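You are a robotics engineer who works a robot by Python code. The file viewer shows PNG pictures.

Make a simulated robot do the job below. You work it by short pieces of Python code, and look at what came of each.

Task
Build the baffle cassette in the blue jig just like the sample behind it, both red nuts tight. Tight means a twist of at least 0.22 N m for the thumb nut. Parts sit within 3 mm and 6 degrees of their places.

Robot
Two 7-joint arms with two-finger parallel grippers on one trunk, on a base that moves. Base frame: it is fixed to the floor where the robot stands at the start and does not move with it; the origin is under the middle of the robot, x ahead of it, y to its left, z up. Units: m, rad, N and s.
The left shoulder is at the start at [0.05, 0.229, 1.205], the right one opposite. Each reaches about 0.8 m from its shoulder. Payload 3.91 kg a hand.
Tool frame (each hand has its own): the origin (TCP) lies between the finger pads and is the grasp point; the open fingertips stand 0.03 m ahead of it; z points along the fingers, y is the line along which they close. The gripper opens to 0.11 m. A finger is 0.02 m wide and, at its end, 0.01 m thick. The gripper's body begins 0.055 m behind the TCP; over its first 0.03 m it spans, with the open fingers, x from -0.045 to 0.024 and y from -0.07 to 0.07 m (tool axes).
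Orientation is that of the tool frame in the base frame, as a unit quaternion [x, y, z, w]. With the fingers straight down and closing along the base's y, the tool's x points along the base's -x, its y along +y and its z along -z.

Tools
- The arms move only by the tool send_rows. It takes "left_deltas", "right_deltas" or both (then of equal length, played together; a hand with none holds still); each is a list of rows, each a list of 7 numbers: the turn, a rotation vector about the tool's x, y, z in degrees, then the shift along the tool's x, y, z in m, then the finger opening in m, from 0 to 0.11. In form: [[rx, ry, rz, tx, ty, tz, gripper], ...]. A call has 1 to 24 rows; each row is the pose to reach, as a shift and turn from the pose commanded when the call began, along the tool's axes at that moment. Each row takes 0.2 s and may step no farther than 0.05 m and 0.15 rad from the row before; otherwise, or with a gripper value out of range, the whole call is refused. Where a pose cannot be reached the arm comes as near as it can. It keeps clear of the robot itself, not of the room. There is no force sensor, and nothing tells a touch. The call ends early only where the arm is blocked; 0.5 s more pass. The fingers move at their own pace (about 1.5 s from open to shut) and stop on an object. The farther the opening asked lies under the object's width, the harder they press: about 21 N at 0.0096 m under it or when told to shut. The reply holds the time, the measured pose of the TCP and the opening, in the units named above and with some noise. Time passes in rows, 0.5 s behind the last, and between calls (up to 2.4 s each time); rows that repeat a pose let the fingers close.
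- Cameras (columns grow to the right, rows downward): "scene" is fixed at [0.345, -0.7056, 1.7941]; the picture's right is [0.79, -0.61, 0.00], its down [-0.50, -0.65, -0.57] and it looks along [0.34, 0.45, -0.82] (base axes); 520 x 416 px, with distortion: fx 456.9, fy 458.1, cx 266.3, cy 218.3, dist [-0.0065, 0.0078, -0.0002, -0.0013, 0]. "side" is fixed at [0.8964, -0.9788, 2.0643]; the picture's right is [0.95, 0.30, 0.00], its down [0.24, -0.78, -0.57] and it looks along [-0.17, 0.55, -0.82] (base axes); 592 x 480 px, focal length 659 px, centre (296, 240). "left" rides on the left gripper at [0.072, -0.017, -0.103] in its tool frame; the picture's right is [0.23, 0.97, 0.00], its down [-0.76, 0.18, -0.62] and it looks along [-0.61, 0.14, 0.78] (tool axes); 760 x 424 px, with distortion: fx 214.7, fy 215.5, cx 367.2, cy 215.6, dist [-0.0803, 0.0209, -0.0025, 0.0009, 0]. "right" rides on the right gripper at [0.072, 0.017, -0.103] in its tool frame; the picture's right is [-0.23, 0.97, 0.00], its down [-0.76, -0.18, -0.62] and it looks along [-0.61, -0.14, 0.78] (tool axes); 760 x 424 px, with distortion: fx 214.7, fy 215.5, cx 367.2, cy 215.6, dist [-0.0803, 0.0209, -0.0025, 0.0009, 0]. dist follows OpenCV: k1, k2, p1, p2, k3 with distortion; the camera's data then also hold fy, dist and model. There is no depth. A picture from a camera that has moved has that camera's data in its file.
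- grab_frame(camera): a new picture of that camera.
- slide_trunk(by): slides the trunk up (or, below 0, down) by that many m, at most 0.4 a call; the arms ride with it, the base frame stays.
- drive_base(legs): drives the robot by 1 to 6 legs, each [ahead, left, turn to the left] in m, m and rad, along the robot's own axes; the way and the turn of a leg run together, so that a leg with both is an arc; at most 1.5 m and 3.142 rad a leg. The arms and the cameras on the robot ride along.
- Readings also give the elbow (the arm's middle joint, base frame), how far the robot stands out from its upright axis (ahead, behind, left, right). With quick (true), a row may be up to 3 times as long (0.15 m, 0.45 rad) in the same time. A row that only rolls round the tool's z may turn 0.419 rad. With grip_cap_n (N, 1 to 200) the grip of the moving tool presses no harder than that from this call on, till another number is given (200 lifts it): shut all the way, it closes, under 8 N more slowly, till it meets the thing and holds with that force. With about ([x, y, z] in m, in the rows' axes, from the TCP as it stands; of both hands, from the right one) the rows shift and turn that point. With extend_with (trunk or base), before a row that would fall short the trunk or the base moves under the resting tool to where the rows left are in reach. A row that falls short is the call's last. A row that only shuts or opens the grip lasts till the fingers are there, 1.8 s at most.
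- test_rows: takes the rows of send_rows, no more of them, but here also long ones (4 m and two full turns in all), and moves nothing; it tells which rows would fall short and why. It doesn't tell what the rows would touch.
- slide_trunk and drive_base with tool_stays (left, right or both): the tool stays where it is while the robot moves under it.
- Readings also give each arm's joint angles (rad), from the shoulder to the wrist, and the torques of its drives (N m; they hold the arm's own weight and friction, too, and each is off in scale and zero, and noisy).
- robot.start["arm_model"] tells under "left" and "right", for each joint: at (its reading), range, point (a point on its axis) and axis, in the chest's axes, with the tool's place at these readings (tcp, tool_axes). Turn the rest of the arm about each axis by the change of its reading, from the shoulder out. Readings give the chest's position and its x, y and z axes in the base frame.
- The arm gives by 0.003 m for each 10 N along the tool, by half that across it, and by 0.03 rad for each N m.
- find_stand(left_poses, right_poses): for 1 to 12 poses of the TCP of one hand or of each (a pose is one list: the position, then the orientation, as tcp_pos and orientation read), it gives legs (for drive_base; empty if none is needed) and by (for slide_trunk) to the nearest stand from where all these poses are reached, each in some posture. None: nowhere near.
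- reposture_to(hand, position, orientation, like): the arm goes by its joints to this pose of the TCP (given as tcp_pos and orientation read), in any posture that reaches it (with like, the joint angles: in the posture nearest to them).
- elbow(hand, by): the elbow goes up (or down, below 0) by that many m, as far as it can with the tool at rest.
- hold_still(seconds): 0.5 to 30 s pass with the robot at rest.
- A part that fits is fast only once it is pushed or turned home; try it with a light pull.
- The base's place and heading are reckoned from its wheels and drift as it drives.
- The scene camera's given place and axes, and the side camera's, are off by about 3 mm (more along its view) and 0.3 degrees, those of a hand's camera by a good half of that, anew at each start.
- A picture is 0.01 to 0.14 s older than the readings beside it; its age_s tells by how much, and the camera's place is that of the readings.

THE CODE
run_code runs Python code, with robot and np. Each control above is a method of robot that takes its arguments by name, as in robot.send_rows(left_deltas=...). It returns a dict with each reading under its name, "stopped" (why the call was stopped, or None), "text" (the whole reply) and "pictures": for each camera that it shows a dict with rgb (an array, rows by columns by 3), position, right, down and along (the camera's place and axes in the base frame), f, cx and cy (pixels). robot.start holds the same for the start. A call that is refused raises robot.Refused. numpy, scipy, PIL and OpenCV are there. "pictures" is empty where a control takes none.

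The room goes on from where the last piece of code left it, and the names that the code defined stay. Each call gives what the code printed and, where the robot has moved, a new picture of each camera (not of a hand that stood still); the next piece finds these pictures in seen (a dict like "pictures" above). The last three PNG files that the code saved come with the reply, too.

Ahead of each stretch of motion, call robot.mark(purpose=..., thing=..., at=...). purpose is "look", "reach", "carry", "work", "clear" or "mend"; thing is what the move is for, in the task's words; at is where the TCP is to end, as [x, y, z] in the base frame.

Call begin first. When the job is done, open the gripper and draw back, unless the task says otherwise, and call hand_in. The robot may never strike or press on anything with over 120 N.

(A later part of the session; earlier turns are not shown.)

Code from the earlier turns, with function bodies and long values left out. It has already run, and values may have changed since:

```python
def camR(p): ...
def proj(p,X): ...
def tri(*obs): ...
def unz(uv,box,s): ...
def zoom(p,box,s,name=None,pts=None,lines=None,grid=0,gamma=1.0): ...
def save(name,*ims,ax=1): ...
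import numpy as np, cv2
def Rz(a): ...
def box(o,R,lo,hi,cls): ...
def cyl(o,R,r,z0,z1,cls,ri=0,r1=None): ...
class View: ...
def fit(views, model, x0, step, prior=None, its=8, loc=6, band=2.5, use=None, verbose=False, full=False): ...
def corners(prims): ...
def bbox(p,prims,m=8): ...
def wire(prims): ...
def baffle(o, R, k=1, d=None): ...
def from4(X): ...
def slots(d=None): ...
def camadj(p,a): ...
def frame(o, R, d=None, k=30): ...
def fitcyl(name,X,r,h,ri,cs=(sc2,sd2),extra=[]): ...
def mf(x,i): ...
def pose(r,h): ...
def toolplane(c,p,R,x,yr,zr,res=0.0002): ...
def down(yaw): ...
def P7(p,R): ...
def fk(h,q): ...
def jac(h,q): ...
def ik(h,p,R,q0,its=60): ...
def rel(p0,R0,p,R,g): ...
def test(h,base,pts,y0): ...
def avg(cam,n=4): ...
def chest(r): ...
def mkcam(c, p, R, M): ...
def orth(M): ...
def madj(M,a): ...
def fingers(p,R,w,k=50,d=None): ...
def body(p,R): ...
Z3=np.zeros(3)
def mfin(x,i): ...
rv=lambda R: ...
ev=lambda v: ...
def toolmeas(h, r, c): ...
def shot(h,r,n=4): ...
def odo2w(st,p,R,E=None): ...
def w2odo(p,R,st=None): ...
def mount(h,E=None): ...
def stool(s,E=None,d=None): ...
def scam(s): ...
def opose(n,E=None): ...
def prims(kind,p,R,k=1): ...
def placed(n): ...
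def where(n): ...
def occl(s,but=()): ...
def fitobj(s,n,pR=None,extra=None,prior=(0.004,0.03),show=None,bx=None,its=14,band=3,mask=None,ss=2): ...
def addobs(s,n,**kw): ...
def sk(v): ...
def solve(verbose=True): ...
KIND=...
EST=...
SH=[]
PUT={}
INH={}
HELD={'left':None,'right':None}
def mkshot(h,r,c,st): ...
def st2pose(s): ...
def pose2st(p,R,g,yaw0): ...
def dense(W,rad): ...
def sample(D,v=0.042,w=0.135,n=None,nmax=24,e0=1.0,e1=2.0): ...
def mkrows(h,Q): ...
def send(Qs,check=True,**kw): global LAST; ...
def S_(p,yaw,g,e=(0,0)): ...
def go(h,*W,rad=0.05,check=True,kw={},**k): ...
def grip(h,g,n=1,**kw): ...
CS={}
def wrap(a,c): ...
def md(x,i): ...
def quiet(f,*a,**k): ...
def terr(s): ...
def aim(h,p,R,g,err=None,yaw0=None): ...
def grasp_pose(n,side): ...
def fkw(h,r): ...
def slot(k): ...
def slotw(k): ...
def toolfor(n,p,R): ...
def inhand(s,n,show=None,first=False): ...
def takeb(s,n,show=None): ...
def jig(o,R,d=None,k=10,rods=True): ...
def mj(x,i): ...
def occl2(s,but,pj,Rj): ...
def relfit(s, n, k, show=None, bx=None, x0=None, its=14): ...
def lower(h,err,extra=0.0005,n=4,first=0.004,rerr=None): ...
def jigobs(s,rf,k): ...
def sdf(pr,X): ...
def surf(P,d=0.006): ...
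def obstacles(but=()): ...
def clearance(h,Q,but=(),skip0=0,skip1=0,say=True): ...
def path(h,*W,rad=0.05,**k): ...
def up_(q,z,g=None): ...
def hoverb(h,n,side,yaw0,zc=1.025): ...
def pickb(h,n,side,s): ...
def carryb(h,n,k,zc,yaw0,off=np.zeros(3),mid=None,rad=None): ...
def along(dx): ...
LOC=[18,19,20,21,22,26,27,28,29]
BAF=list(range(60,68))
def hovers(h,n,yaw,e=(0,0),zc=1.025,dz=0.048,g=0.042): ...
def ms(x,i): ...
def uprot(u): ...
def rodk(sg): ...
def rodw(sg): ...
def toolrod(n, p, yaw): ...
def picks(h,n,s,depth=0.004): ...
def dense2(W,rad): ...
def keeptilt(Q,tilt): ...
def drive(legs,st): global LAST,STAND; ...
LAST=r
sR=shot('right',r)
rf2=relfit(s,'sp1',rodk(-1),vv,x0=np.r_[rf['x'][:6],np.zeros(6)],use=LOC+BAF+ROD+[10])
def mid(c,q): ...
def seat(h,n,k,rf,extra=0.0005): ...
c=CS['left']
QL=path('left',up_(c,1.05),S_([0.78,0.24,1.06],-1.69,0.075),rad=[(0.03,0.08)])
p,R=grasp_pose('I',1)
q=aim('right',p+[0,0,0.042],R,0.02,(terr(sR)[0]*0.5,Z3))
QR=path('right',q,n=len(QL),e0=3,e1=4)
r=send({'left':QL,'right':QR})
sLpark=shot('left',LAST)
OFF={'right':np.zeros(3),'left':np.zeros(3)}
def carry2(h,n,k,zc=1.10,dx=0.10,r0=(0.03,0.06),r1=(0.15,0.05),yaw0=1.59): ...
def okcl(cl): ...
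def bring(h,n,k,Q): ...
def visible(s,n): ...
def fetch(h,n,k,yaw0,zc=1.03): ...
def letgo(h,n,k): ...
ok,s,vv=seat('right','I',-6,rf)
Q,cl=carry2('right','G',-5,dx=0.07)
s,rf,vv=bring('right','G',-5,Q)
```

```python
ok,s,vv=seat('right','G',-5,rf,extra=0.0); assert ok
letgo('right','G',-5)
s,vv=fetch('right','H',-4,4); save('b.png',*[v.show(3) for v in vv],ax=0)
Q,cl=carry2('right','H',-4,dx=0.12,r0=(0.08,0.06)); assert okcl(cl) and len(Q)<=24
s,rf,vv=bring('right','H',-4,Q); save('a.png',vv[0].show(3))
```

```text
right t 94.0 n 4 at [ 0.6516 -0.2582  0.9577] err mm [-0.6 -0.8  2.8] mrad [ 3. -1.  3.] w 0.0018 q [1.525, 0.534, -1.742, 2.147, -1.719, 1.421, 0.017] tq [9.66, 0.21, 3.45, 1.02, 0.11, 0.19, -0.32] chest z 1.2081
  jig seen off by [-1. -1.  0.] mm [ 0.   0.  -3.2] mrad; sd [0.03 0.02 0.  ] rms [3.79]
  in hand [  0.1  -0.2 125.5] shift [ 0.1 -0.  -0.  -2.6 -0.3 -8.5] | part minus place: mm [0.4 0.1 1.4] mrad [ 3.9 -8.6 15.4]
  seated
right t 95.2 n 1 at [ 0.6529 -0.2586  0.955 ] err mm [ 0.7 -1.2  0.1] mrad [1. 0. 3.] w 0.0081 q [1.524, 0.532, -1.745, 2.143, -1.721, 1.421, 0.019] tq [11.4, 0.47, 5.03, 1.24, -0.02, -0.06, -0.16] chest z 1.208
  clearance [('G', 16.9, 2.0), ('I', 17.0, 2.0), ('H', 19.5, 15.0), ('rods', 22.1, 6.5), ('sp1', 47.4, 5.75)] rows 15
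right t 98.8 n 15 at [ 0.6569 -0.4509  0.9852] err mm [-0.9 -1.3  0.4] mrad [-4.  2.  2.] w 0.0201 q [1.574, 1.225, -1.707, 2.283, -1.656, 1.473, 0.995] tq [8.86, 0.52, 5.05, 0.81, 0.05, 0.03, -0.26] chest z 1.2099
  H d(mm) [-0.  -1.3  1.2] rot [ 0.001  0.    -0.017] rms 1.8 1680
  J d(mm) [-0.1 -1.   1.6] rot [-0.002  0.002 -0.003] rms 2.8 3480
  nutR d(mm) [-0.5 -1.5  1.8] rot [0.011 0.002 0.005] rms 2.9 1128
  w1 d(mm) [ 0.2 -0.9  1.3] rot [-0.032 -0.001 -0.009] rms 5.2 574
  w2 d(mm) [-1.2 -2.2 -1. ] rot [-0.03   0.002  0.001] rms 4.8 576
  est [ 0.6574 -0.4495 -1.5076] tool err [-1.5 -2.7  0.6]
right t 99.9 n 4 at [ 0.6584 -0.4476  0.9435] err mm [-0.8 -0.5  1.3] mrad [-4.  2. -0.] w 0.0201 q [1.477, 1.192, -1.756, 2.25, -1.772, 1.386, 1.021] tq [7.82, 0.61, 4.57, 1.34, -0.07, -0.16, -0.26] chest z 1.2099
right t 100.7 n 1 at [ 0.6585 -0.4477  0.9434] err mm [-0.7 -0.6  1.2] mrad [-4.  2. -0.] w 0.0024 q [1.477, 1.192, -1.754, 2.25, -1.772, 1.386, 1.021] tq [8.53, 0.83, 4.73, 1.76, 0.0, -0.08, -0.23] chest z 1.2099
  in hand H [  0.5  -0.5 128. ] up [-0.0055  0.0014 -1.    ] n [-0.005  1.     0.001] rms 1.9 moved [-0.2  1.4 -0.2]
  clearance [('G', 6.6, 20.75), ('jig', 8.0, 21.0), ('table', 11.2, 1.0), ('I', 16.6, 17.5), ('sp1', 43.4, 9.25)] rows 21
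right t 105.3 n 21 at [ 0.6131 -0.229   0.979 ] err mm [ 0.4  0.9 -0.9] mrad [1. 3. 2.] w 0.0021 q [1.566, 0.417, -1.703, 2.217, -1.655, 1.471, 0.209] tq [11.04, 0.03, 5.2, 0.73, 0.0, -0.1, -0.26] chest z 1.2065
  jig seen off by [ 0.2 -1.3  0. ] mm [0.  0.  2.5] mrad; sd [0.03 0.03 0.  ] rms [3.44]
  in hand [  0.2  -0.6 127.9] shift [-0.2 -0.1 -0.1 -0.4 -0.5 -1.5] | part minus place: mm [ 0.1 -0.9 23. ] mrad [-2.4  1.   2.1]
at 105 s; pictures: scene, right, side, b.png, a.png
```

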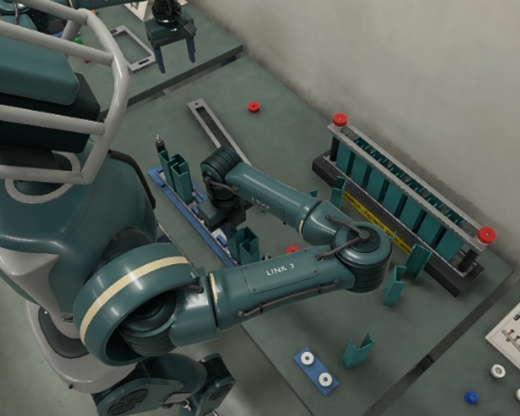

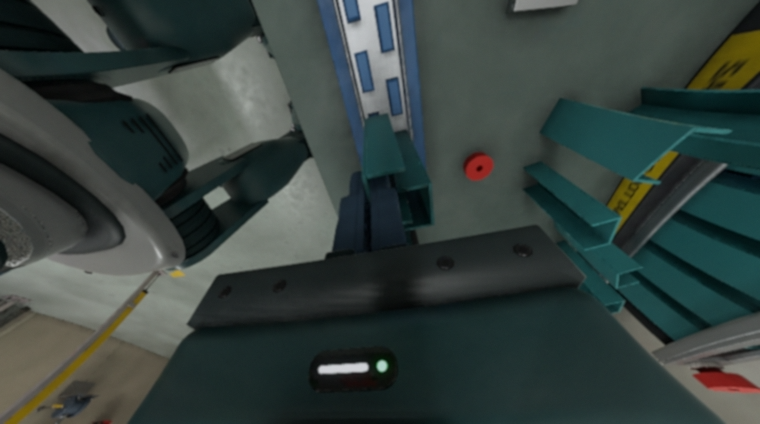

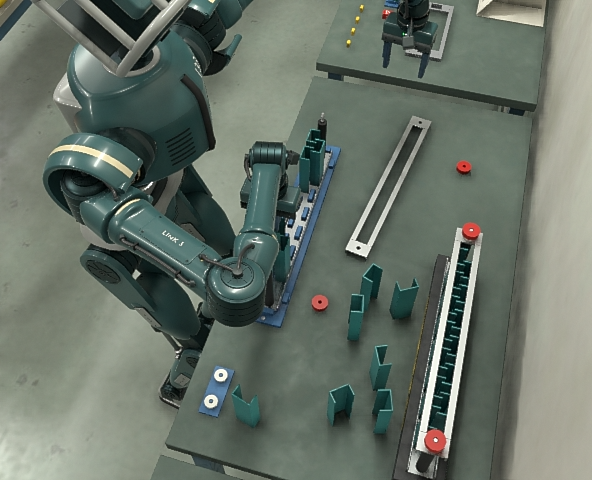

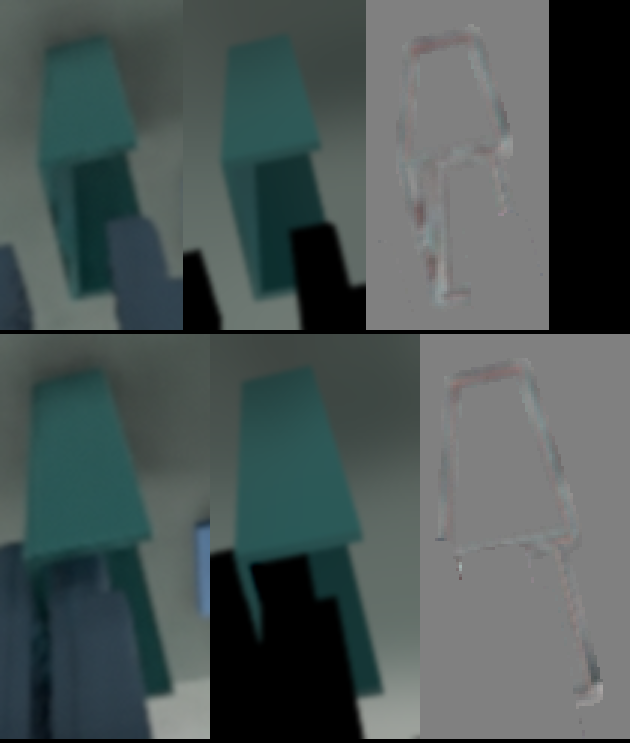

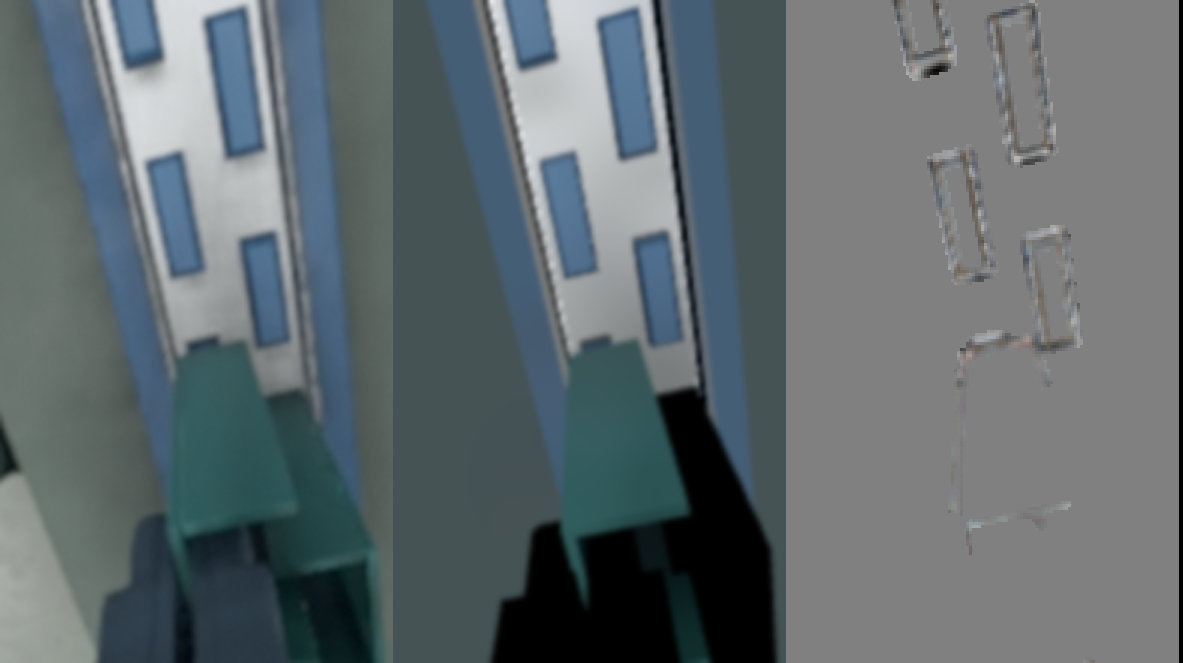

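```python
DZ={}
def takeb(s,n,show=None):
    a,b=inhand(s,n,show,True); p,R=stool(s)
    assert abs(a[0])<0.006 and abs(a[1])<0.003 and 0.118<a[2]<0.132 and b[2,2]<-0.999 and abs(b[1,0])>0.998
    DZ[n]=(p+R@a)[2]-EST['z']['table']
    INH[n]=(a,b); HELD[s['h']]=n; s['held']=n
def ex(n): return -0.0004-0.8*DZ.get(n,0)
ok,s,vv=seat('right','H',-4,rf,extra=ex('H')); assert ok
letgo('right','H',-4)
s,vv=fetch('right','J',-3,-17); save('b.png',*[v.show(3) for v in vv],ax=0)
Q,cl=carry2('right','J',-3,dx=0.07,r0=(0.12,0.12)); assert okcl(cl) and len(Q)<=24
s,rf,vv=bring('right','J',-3,Q); save('a.png',vv[0].show(3))
```

```text
right t 106.5 n 4 at [ 0.6125 -0.2295  0.9572] err mm [-0.1 -0.5 -0.1] mrad [1. 0. 2.] w 0.0021 q [1.527, 0.408, -1.759, 2.201, -1.726, 1.435, 0.215] tq [11.49, -0.19, 4.9, 1.45, 0.04, 0.02, -0.22] chest z 1.2078
  jig seen off by [ 0.6 -0.4  0. ] mm [0.  0.  4.4] mrad; sd [0.03 0.02 0.  ] rms [3.11]
  in hand [  0.   -0.7 127.9] shift [-0.1 -0.   0.   1.1 -0.7 -1.7] | part minus place: mm [-0.1 -0.3 -0.5] mrad [-0.4 -0.1  2.3]
  seated
right t 107.1 n 1 at [ 0.6125 -0.2295  0.9572] err mm [-0.1 -0.5 -0.1] mrad [1. 0. 2.] w 0.0082 q [1.527, 0.408, -1.759, 2.201, -1.726, 1.435, 0.215] tq [10.83, 0.02, 5.04, 1.19, 0.03, 0.0, -0.25] chest z 1.2076
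  clearance [('H', 18.4, 2.0), ('G', 18.8, 2.0), ('J', 19.5, 18.0), ('rods', 22.1, 6.75), ('I', 29.7, 2.0)] rows 18
right t 111.3 n 18 at [ 0.6742 -0.5917  0.9854] err mm [ 0.3 -0.4  0.6] mrad [-0. -2. -1.] w 0.0199 q [1.534, 1.529, -1.646, 2.053, -1.623, 1.47, 0.792] tq [6.98, 1.12, 5.66, 0.91, -0.01, -0.02, -0.27] chest z 1.208
  J d(mm) [-0.1  1.1 -0.5] rot [ 0.006  0.006 -0.002] rms 2.9 1805
  w1 d(mm) [0. 0. 0.] rot [0. 0. 0.] rms 6.8 20
  w2 d(mm) [-0.9  1.4 -2.1] rot [0.001 0.002 0.   ] rms 5.4 131
  est [ 0.6734 -0.5907  1.3105] tool err [-1.4 -1.9  0.8]
right t 112.4 n 4 at [ 0.6756 -0.5892  0.9422] err mm [ 0.2 -0.   0.2] mrad [-0. -2. -1.] w 0.0199 q [1.447, 1.496, -1.696, 2.025, -1.691, 1.347, 0.808] tq [6.63, 1.3, 5.36, 1.07, -0.02, -0.1, -0.18] chest z 1.208
right t 113.2 n 1 at [ 0.6756 -0.5892  0.942 ] err mm [ 0.2 -0.  -0. ] mrad [-0. -2. -1.] w 0.0021 q [1.445, 1.496, -1.696, 2.026, -1.691, 1.347, 0.808] tq [6.78, 0.84, 5.59, 0.92, -0.03, -0.09, -0.23] chest z 1.208
  in hand J [ -0.5  -0.9 125.2] up [ 0.01    0.0058 -0.9999] n [ 0.023 -1.    -0.006] rms 2.4 moved [0.7 1.4 1.4]
  clearance [('H', 6.9, 18.25), ('jig', 8.0, 22.0), ('table', 13.9, 1.0), ('G', 15.9, 18.5), ('rods', 37.2, 12.25)] rows 22
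right t 118.1 n 22 at [ 0.652  -0.2026  0.9765] err mm [-0.5 -0.7 -0.6] mrad [-2.  3. -1.] w 0.0019 q [1.559, 0.347, -1.689, 2.039, -1.641, 1.457, 0.087] tq [11.78, 0.44, 5.72, 0.71, -0.09, -0.15, -0.2] chest z 1.2049
  jig seen off by [ 0.5 -0.1  0. ] mm [ 0.   0.  -3.2] mrad; sd [0.03 0.02 0.  ] rms [3.51]
  in hand [ -0.    0.  125.1] shift [ 0.5  0.2 -0.1 -6.6  0.1 -9.7] | part minus place: mm [ 1.3 -1.1 21.6] mrad [-0.7 -4.8 11.1]
at 118 s; pictures: scene, right, side, b.png, a.png
```

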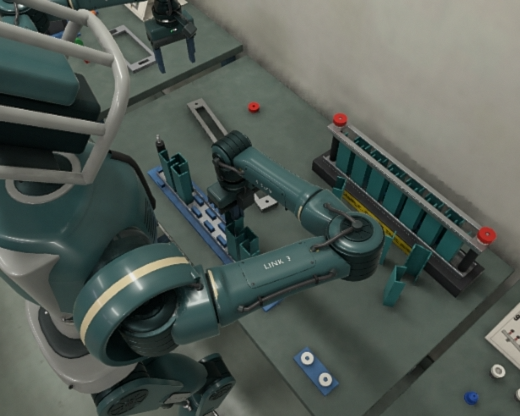

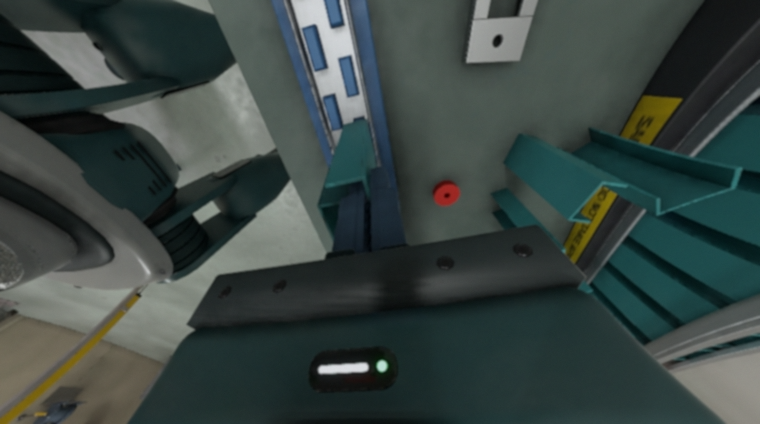

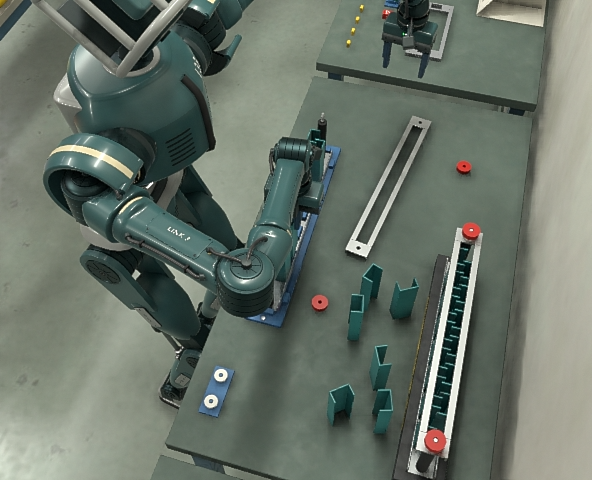

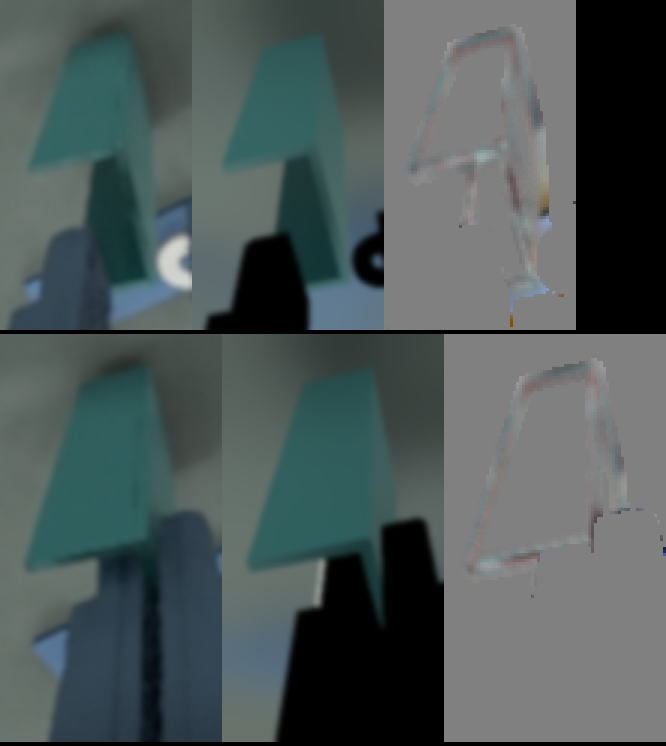

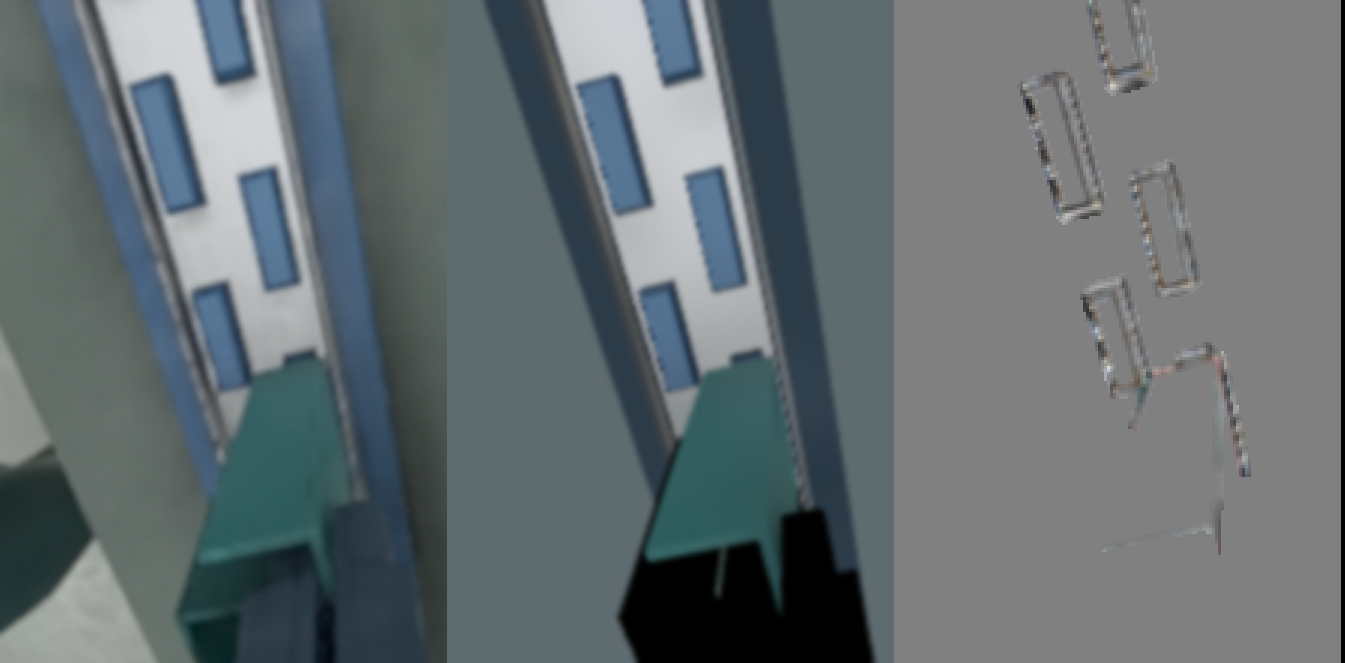

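```python
_tb=takeb
def takeb(s,n,show=None):
    _tb(s,n,show); a,b=INH[n]; p,R=stool(s); ux=0.5*b[0,2]+0.5*(R.T@[0,0,1.])[0]
    u=np.array([ux,0,-1.]); u/=np.linalg.norm(u); nn=np.array([0,np.sign(b[1,0]),0])
    INH[n]=(np.array([a[0],0.5*a[1],a[2]]),np.stack([nn,np.cross(u,nn),u],1))
ok,s,vv=seat('right','J',-3,rf,extra=ex('J')); assert ok
letgo('right','J',-3)
s,vv=fetch('right','F',-2,41); save('b.png',*[v.show(3) for v in vv],ax=0)
Q,cl=carry2('right','F',-2,dx=0.12,r0=(0.06,0.08)); assert okcl(cl) and len(Q)<=24
s,rf,vv=bring('right','F',-2,Q); save('a.png',vv[0].show(3))
```

```text
right t 119.3 n 4 at [ 0.651  -0.2024  0.9579] err mm [-0.2 -1.6  0.9] mrad [-0. -1. -3.] w 0.0019 q [1.524, 0.34, -1.723, 2.033, -1.695, 1.431, 0.098] tq [11.07, 0.26, 5.23, 1.75, 0.34, -0.07, -0.22] chest z 1.2049
  jig seen off by [-1.1 -0.7  0. ] mm [ 0.   0.  -2.1] mrad; sd [0.03 0.03 0.  ] rms [3.92]
  in hand [ -0.2   0.1 125.1] shift [-0.1 -0.   0.  -1.1  0.2 -3.6] | part minus place: mm [0.6 0.1 3.4] mrad [  0.3 -10.1  13.1]
  NOT SEATED
Traceback (most recent call last):
  File "code59", line 7, in <module>
    ok,s,vv=seat('right','J',-3,rf,extra=ex('J')); assert ok
                                                          ^^
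AssertionError
at 119 s; pictures: scene, right, side
```

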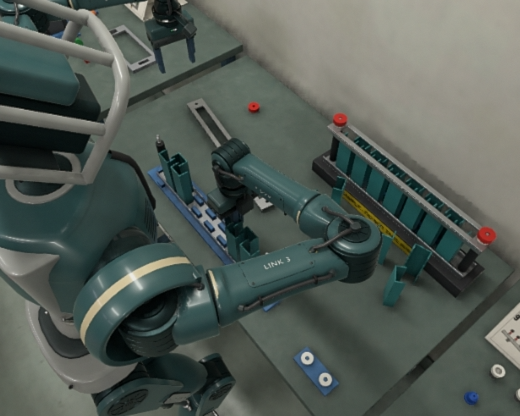

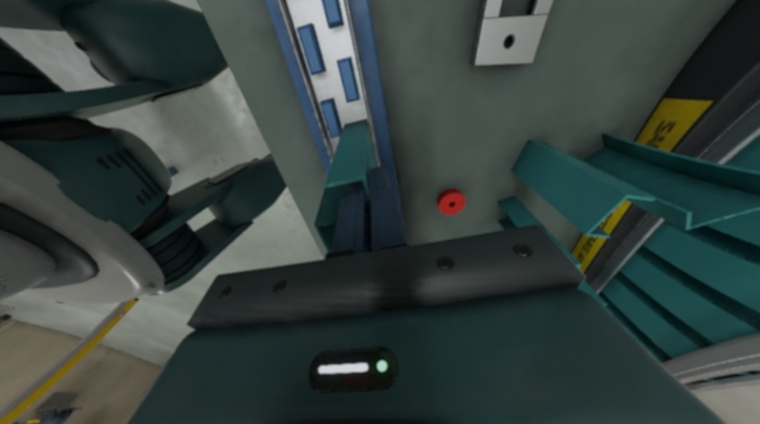

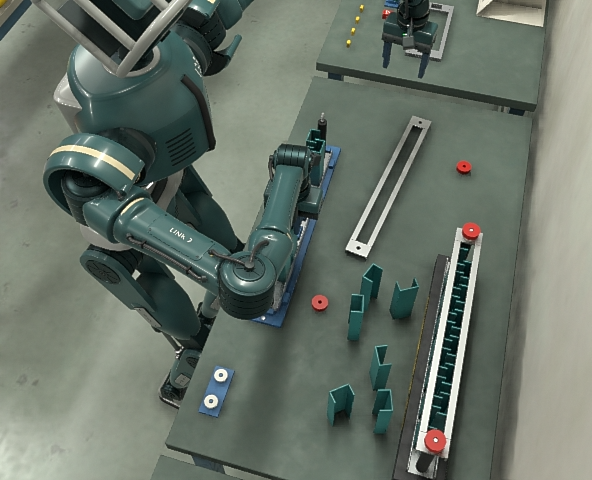

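```python
letgo('right','J',-3)
s=shot('right',LAST); vv=[]
INH['J']=(INH['J'][0]+[0,0,0.002],INH['J'][1]); P_=PUT.pop('J'); HELD['right']='J'
for i in range(2):
    rf2=relfit(s,'J',-3,vv,use=LOC+BAF,x0=np.r_[rf['x'][:6],np.zeros(6)] if i==0 else np.r_[rf2['x'][:6],np.zeros(6)]); INH['J']=rf2['inh']
PUT['J']=P_; HELD['right']=None
save('a.png',vv[-1].show(3)); zoom(s['c'],(305,110,415,260),8,'b.png',gamma=0.6,lines=wire(prims('baffle',*where('J'))+prims('baffle',*where('H'))) if False else None)
c=scam(s); zoom(c,(305,110,415,260),8,'c.png',gamma=0.6,lines=wire(prims('baffle',rf2['pj']+rf2['Rj']@slot(-3)[0],rf2['Rj']@slot(-3)[1])+prims('baffle',rf2['pj']+rf2['Rj']@slot(-4)[0],rf2['Rj']@slot(-4)[1])))
```

```text
right t 119.9 n 1 at [ 0.6507 -0.2025  0.9578] err mm [-0.5 -1.7  0.8] mrad [-0. -1. -3.] w 0.0079 q [1.524, 0.34, -1.723, 2.033, -1.696, 1.429, 0.098] tq [11.73, 0.15, 5.76, 0.63, 0.09, 0.0, -0.31] chest z 1.2049
  jig seen off by [-1.1 -0.7  0. ] mm [ 0.   0.  -1.7] mrad; sd [0.03 0.03 0.  ] rms [3.87]
  in hand [ -0.4   0.2 127.2] shift [-0.1  0.4  0.1  1.9 -2.1  1.1] | part minus place: mm [ 0.5 -0.2  1.3] mrad [-2.  -7.3  8. ]
  jig seen off by [-1.2 -0.7  0. ] mm [ 0.  0. -3.] mrad; sd [0.03 0.02 0.  ] rms [3.82]
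  in hand [ -0.3   0.2 127.2] shift [ 0.2  0.3  0.   2.3 -1.3 -4.4] | part minus place: mm [ 0.6 -0.1  1.3] mrad [-3.4 -5.1 13.7]
at 120 s; pictures: scene, right, side, a.png, b.png, c.png
```

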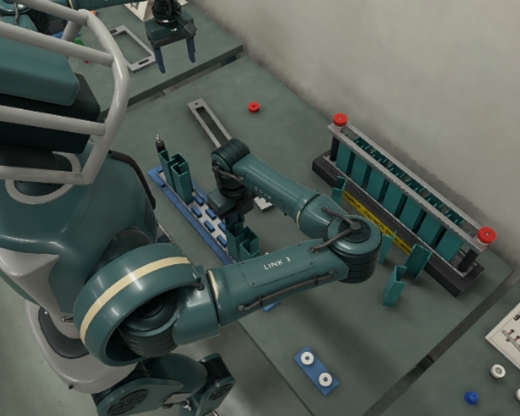

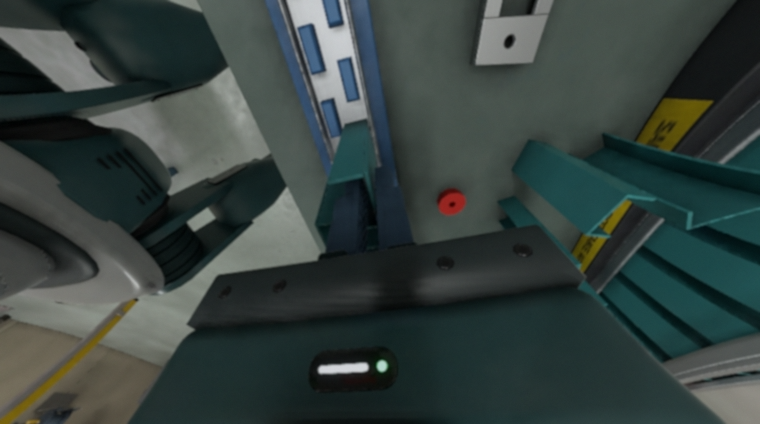

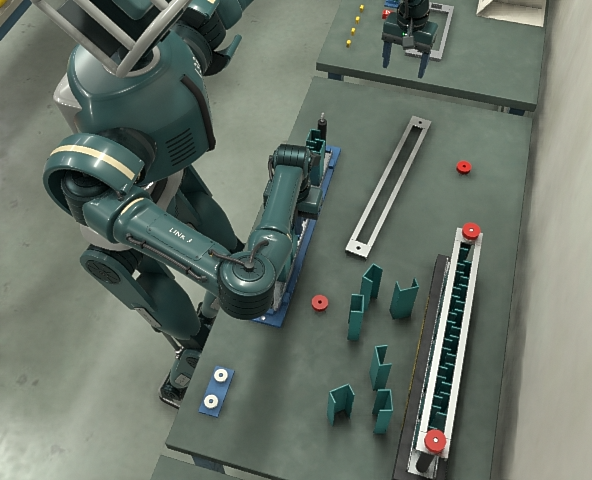

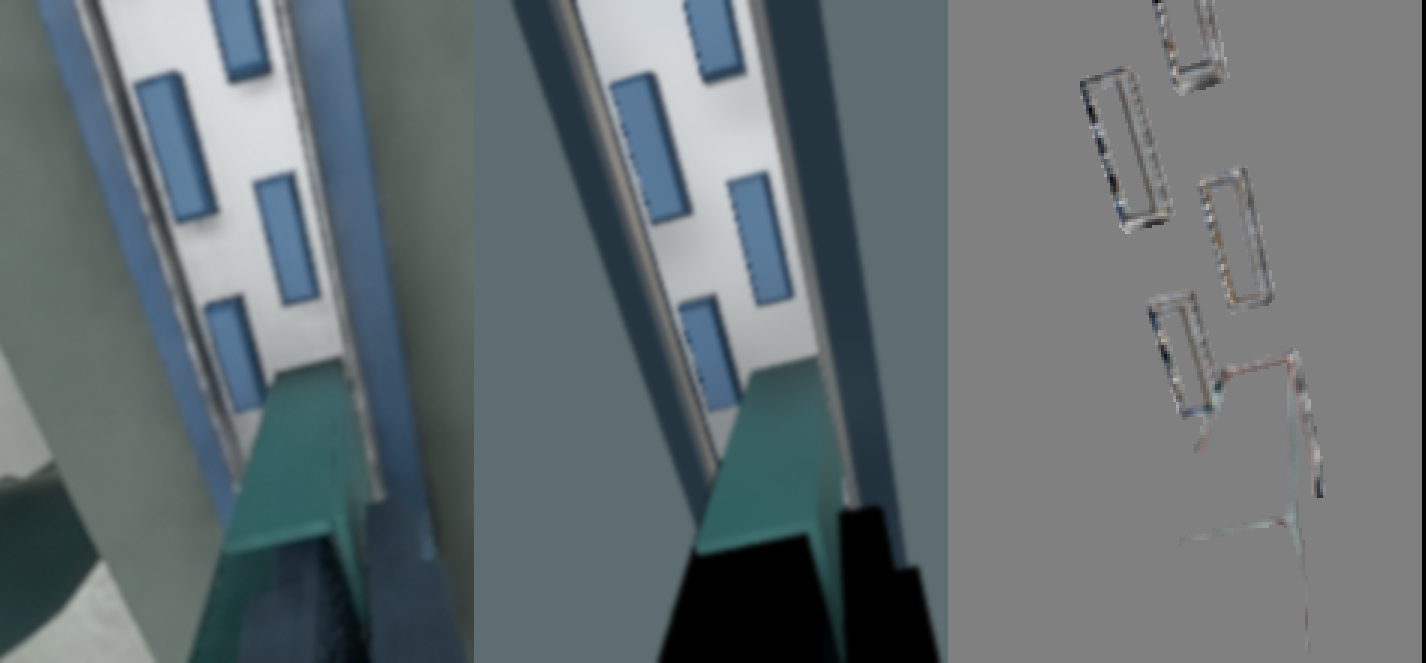

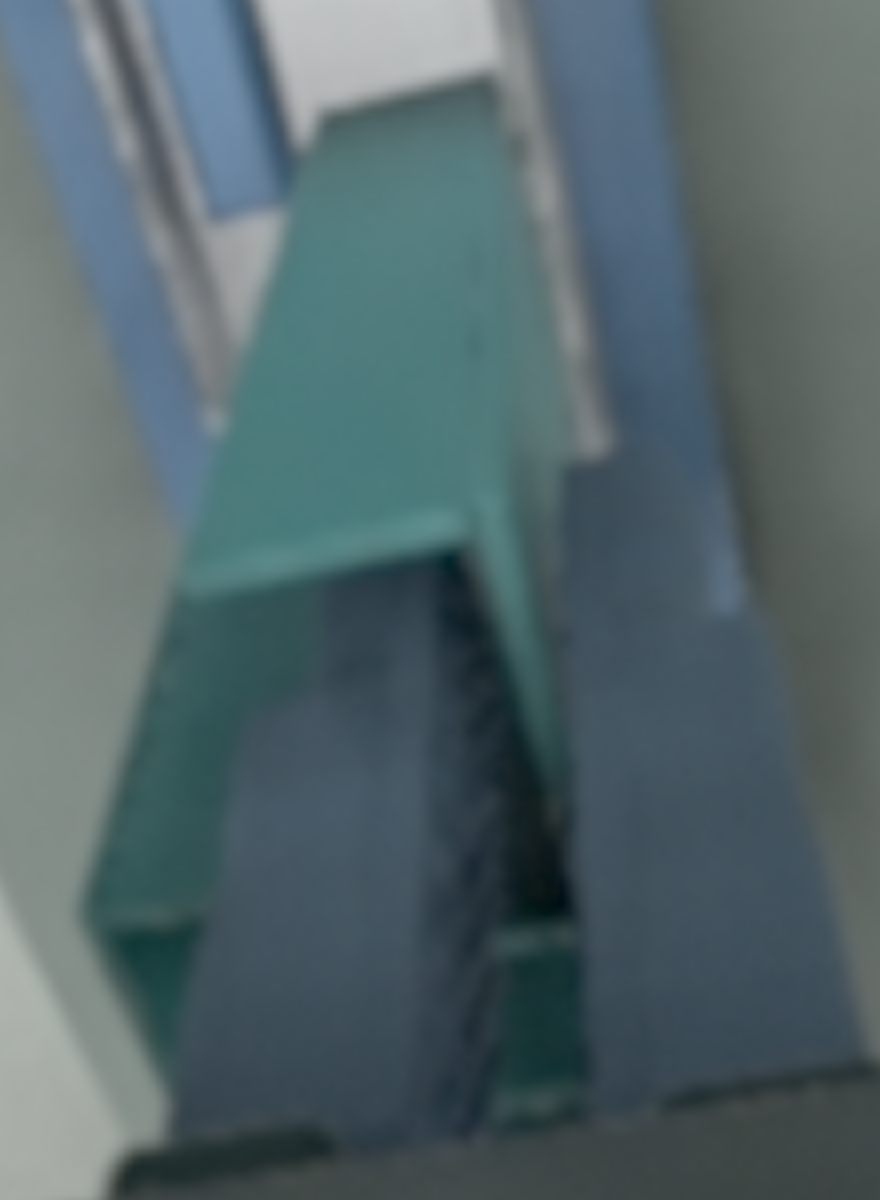

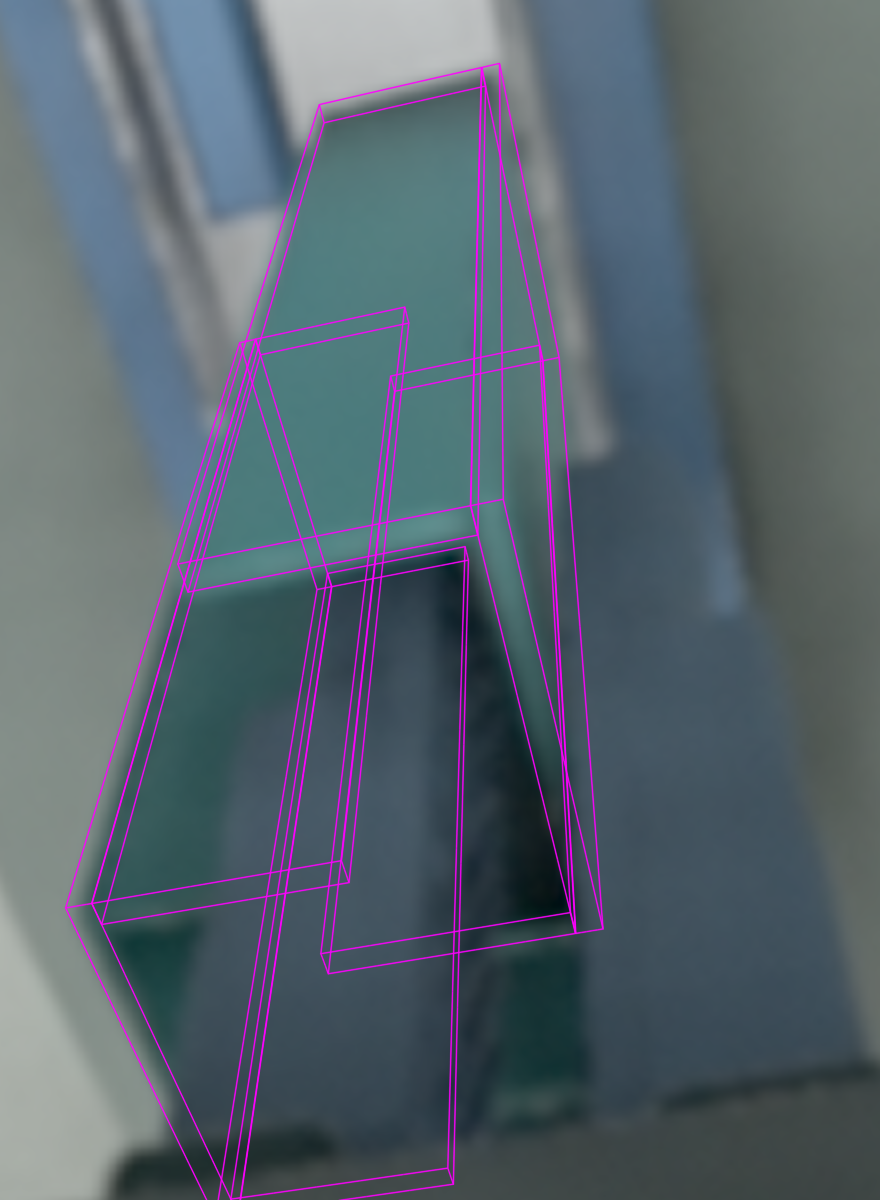

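```python
ZJ={'left':0.8303,'right':0.8313}
def ex(n): return 0.0003-0.8*DZ.get(n,0)
def seat(h,n,k,rf):
    INH[n]=rf['inh']; assert np.linalg.norm(rf['err'][:2])<0.005 and 0.015<rf['err'][2]<0.027
    e=rf['err'].copy(); e[0]-=0.0005*(k%2)
    r=lower(h,e,extra=ex(n))
    s=shot(h,r); vv=[]; rf2=relfit(s,n,k,vv,x0=np.r_[rf['x'][:6],np.zeros(6)],use=LOC+BAF,zj=ZJ[h]); jigobs(s,rf2,k)
    ok=np.linalg.norm(rf2['err'][:2])<0.0018 and abs(rf2['err'][2]-0.8*DZ[n])<0.0025 and np.abs(rf2['x'][6:9]).max()<0.0008 and np.abs(rf2['x'][9:11]).max()<0.015
    print('  seated' if ok else '  NOT SEATED'); return ok,s,vv
def bring(h,n,k,Q):
    robot.mark(purpose='carry',thing='baffle',at=[float(v) for v in Q[-1][:3]-[0,0,0.021]])
    r=send({h:Q}); s=shot(h,r); vv=[]; rf=relfit(s,n,k,vv,use=LOC+BAF,zj=ZJ[h]); jigobs(s,rf,k); return s,rf,vv
for t in SH:
    for n in list(t['obs']):
        if t['obs'][n].get('npx',999)<300: t['obs'].pop(n)
s,vv=fetch('right','F',-2,41); save('b.png',*[v.show(3) for v in vv],ax=0)
Q,cl=carry2('right','F',-2,dx=0.12,r0=(0.06,0.08)); assert okcl(cl) and len(Q)<=24
s,rf,vv=bring('right','F',-2,Q); save('a.png',vv[0].show(3))
```

```text
clearance [('J', 18.4, 2.0), ('H', 19.0, 2.0), ('F', 19.5, 13.0), ('G', 29.7, 2.0), ('I', 52.1, 3.25)] rows 13
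right t 123.3 n 13 at [ 0.8361 -0.5183  0.9856] err mm [-0.4 -0.6  0.7] mrad [ 0.  0. -1.] w 0.0202 q [1.573, 0.942, -1.663, 1.484, -1.564, 1.48, -0.166] tq [12.61, -0.39, 5.88, 0.15, 0.01, -0.12, -0.18] chest z 1.2044
  F d(mm) [-0.8  0.5 -0.7] rot [ 0.001 -0.004 -0.009] rms 1.9 1693
  C d(mm) [-0.  -0.3 -0.1] rot [ 0.003 -0.003  0.004] rms 2.1 5450
  E d(mm) [0.  0.7 0.4] rot [-0.001 -0.006  0.001] rms 2.1 2938
  nutR d(mm) [-0.2  0.7  0.1] rot [ 0.011  0.009 -0.007] rms 3.2 1046
  est [ 0.8358 -0.5172 -0.8645] tool err [-0.2 -2.7  0.4]
right t 124.5 n 4 at [ 0.8368 -0.5164  0.9414] err mm [ 0.3 -1.5 -1.1] mrad [-1.  2.  2.] w 0.0202 q [1.492, 0.925, -1.682, 1.464, -1.602, 1.393, -0.161] tq [12.96, 0.95, 5.67, 0.67, -0.06, -0.14, -0.19] chest z 1.2044
right t 125.3 n 1 at [ 0.8367 -0.5165  0.9414] err mm [ 0.2 -1.6 -1.1] mrad [-1.  2.  2.] w 0.0022 q [1.492, 0.925, -1.682, 1.466, -1.602, 1.393, -0.161] tq [13.25, 0.46, 5.81, 0.53, 0.04, -0.08, -0.21] chest z 1.2044
  in hand F [  0.4  -0.2 125.6] up [ 0.0014  0.0005 -1.    ] n [-0.012  1.     0.   ] rms 1.5 moved [0.2 0.3 1.3]
  clearance [('J', 6.9, 15.25), ('jig', 8.0, 19.0), ('table', 14.1, 1.0), ('H', 16.5, 15.5), ('C', 37.4, 7.75)] rows 19
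right t 129.6 n 19 at [ 0.6103 -0.1761  0.9769] err mm [-1.1 -1.8 -0.6] mrad [-1. -1.  1.] w 0.0018 q [1.595, 0.22, -1.73, 2.082, -1.625, 1.428, 0.276] tq [11.2, -0.47, 5.61, 0.42, -0.06, -0.2, -0.24] chest z 1.2077
  jig seen off by [ 0.2 -0.   0. ] mm [0.  0.  1.3] mrad; sd [0.03 0.02 0.  ] rms [3.18]
  in hand [  0.4  -0.4 125.6] shift [-0.1 -0.1  0.   1.5  0.2  0.3] | part minus place: mm [-0.5 -1.5 21. ] mrad [-0.3 -0.5 -0.1]
at 130 s; pictures: scene, right, side, b.png, a.png
```

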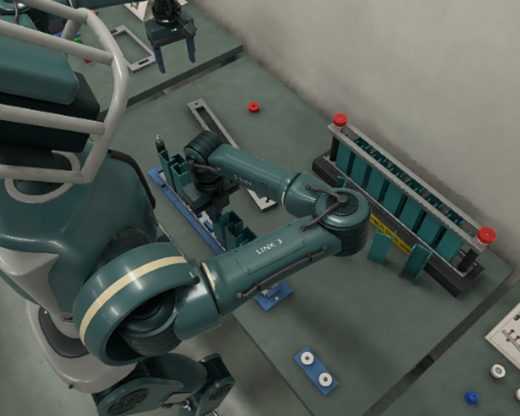

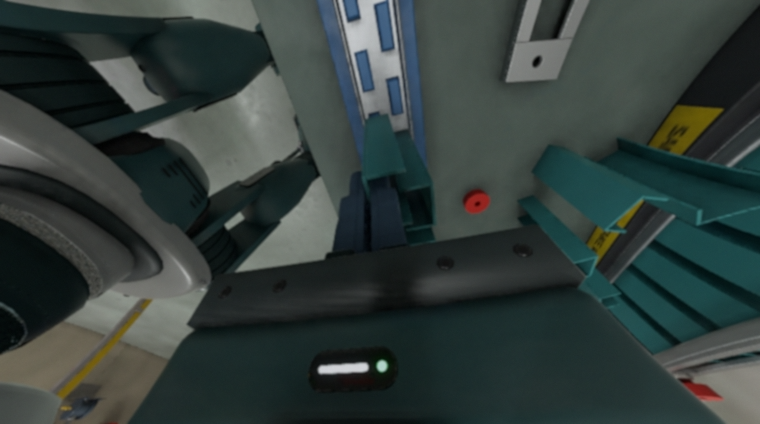

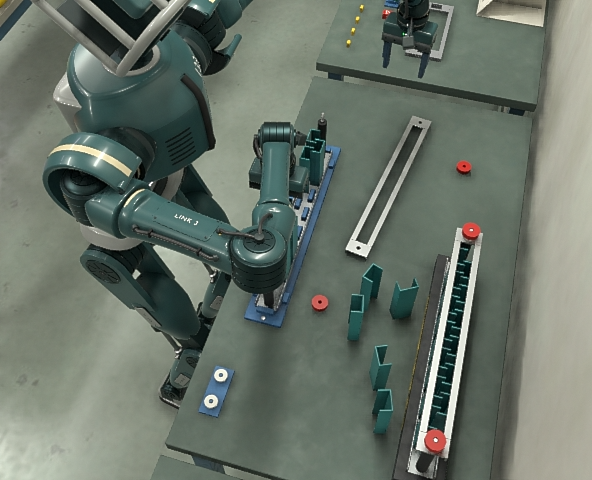

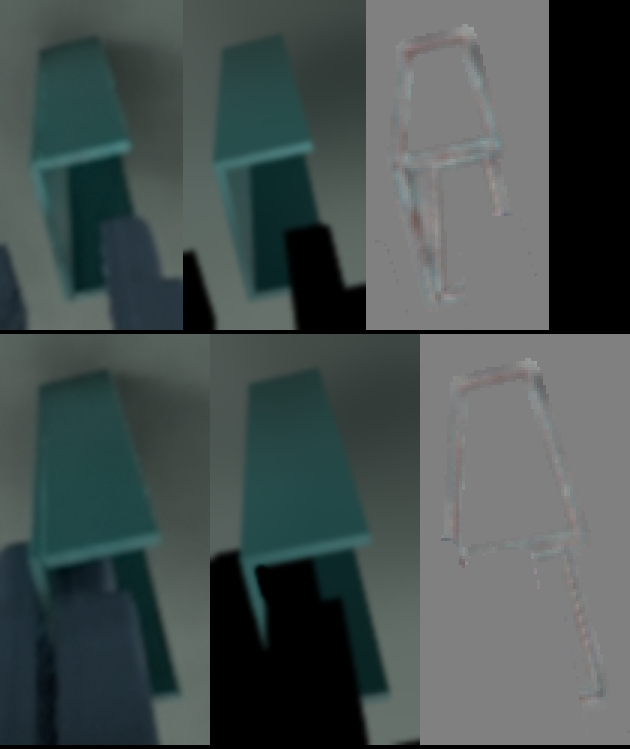

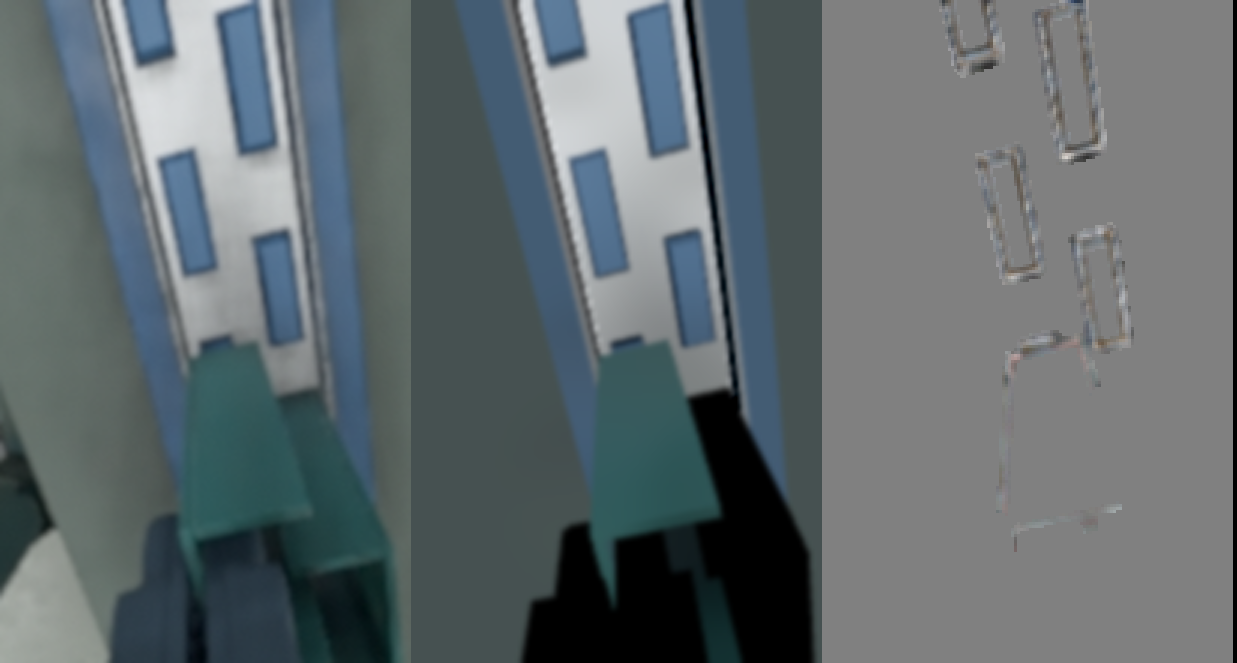

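```python
OFF['right']=np.array([0,0.001,0])
ok,s,vv=seat('right','F',-2,rf); assert ok
letgo('right','F',-2)
s,vv=fetch('right','C',-1,102); save('b.png',*[v.show(3) for v in vv],ax=0)
Q,cl=carry2('right','C',-1,dx=0.07,r0=(0.05,0.08)); assert okcl(cl) and len(Q)<=24
s,rf,vv=bring('right','C',-1,Q); save('a.png',vv[0].show(3))
```

```text
right t 130.7 n 4 at [ 0.6132 -0.1741  0.9585] err mm [ 1.3 -1.2  1.3] mrad [2. 1. 1.] w 0.0018 q [1.56, 0.211, -1.766, 2.065, -1.676, 1.401, 0.274] tq [11.23, -0.46, 5.42, 0.5, -0.03, -0.03, -0.17] chest z 1.2076
  jig seen off by [ 0.4 -0.8  0. ] mm [0.  0.  2.3] mrad; sd [0.03 0.02 0.  ] rms [3.25]
  in hand [  0.1  -0.6 125.6] shift [-0.2 -0.1 -0.   1.2 -0.8 -2. ] | part minus place: mm [-0.1 -0.1  1.1] mrad [-1.4  2.5  1.7]
  seated
right t 131.6 n 1 at [ 0.6132 -0.1741  0.9584] err mm [ 1.3 -1.2  1.2] mrad [2. 1. 1.] w 0.0082 q [1.56, 0.209, -1.768, 2.065, -1.676, 1.401, 0.274] tq [11.45, 0.03, 5.14, 0.87, -0.01, -0.08, -0.23] chest z 1.2076
  clearance [('F', 17.7, 2.0), ('J', 17.7, 2.0), ('C', 19.5, 11.0), ('H', 30.9, 2.0), ('A', 44.2, 11.0)] rows 11
right t 134.5 n 11 at [ 0.8333 -0.3394  0.9829] err mm [-1.1 -1.8 -2. ] mrad [ 0. -3.  1.] w 0.0201 q [1.59, 0.579, -1.689, 1.522, -1.552, 1.461, -0.843] tq [15.07, 0.05, 5.75, 0.65, -0.01, -0.1, -0.2] chest z 1.2027
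  C d(mm) [0.8 1.3 0.4] rot [-0.006  0.     0.005] rms 1.8 1922
  B d(mm) [0.4 0.7 1.5] rot [ 0.001 -0.002 -0.004] rms 3.0 3608
  nutR d(mm) [1.1 1.  0.9] rot [-0.018 -0.014 -0.002] rms 2.9 949
  est [ 0.834  -0.337  -2.9225] tool err [ 0.3 -2.4  0.2]
right t 135.5 n 4 at [ 0.8334 -0.336   0.943 ] err mm [-0.8 -1.1  0.3] mrad [ 0. -3.  0.] w 0.0201 q [1.518, 0.559, -1.719, 1.499, -1.606, 1.391, -0.84] tq [14.19, 0.79, 5.73, 0.15, -0.02, -0.18, -0.29] chest z 1.2027
right t 136.3 n 1 at [ 0.8335 -0.3362  0.9429] err mm [-0.7 -1.3  0.2] mrad [-1. -2.  0.] w 0.0021 q [1.518, 0.559, -1.719, 1.499, -1.606, 1.391, -0.84] tq [14.41, -0.38, 5.78, 0.5, 0.06, -0.08, -0.22] chest z 1.2027
  in hand C [ -0.5  -0.9 127.5] up [ 0.0015  0.0031 -1.    ] n [-0.002 -1.    -0.003] rms 1.8 moved [-1.6  0.1 -0.9]
  clearance [('F', 5.9, 11.25), ('jig', 8.0, 15.0), ('table', 12.2, 1.0), ('J', 16.8, 11.25), ('A', 24.4, 4.5)] rows 15
right t 139.8 n 15 at [ 0.652  -0.1439  0.9796] err mm [ 0.5 -0.4  0.2] mrad [-2.  4.  1.] w 0.0021 q [1.623, 0.134, -1.742, 1.871, -1.566, 1.4, 0.141] tq [12.73, 0.81, 6.23, 0.35, 0.11, -0.06, -0.22] chest z 1.2092
  jig seen off by [-0.9  0.3  0. ] mm [ 0.   0.  -1.6] mrad; sd [0.03 0.03 0.  ] rms [3.66]
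  in hand [  0.    0.5 127.4] shift [ 0.6  0.3 -0.1 -5.7 -0.3 -7.6] | part minus place: mm [ 1.3  0.5 21.7] mrad [-2.2 -1.8 11.5]
at 140 s; pictures: scene, right, side, b.png, a.png
```

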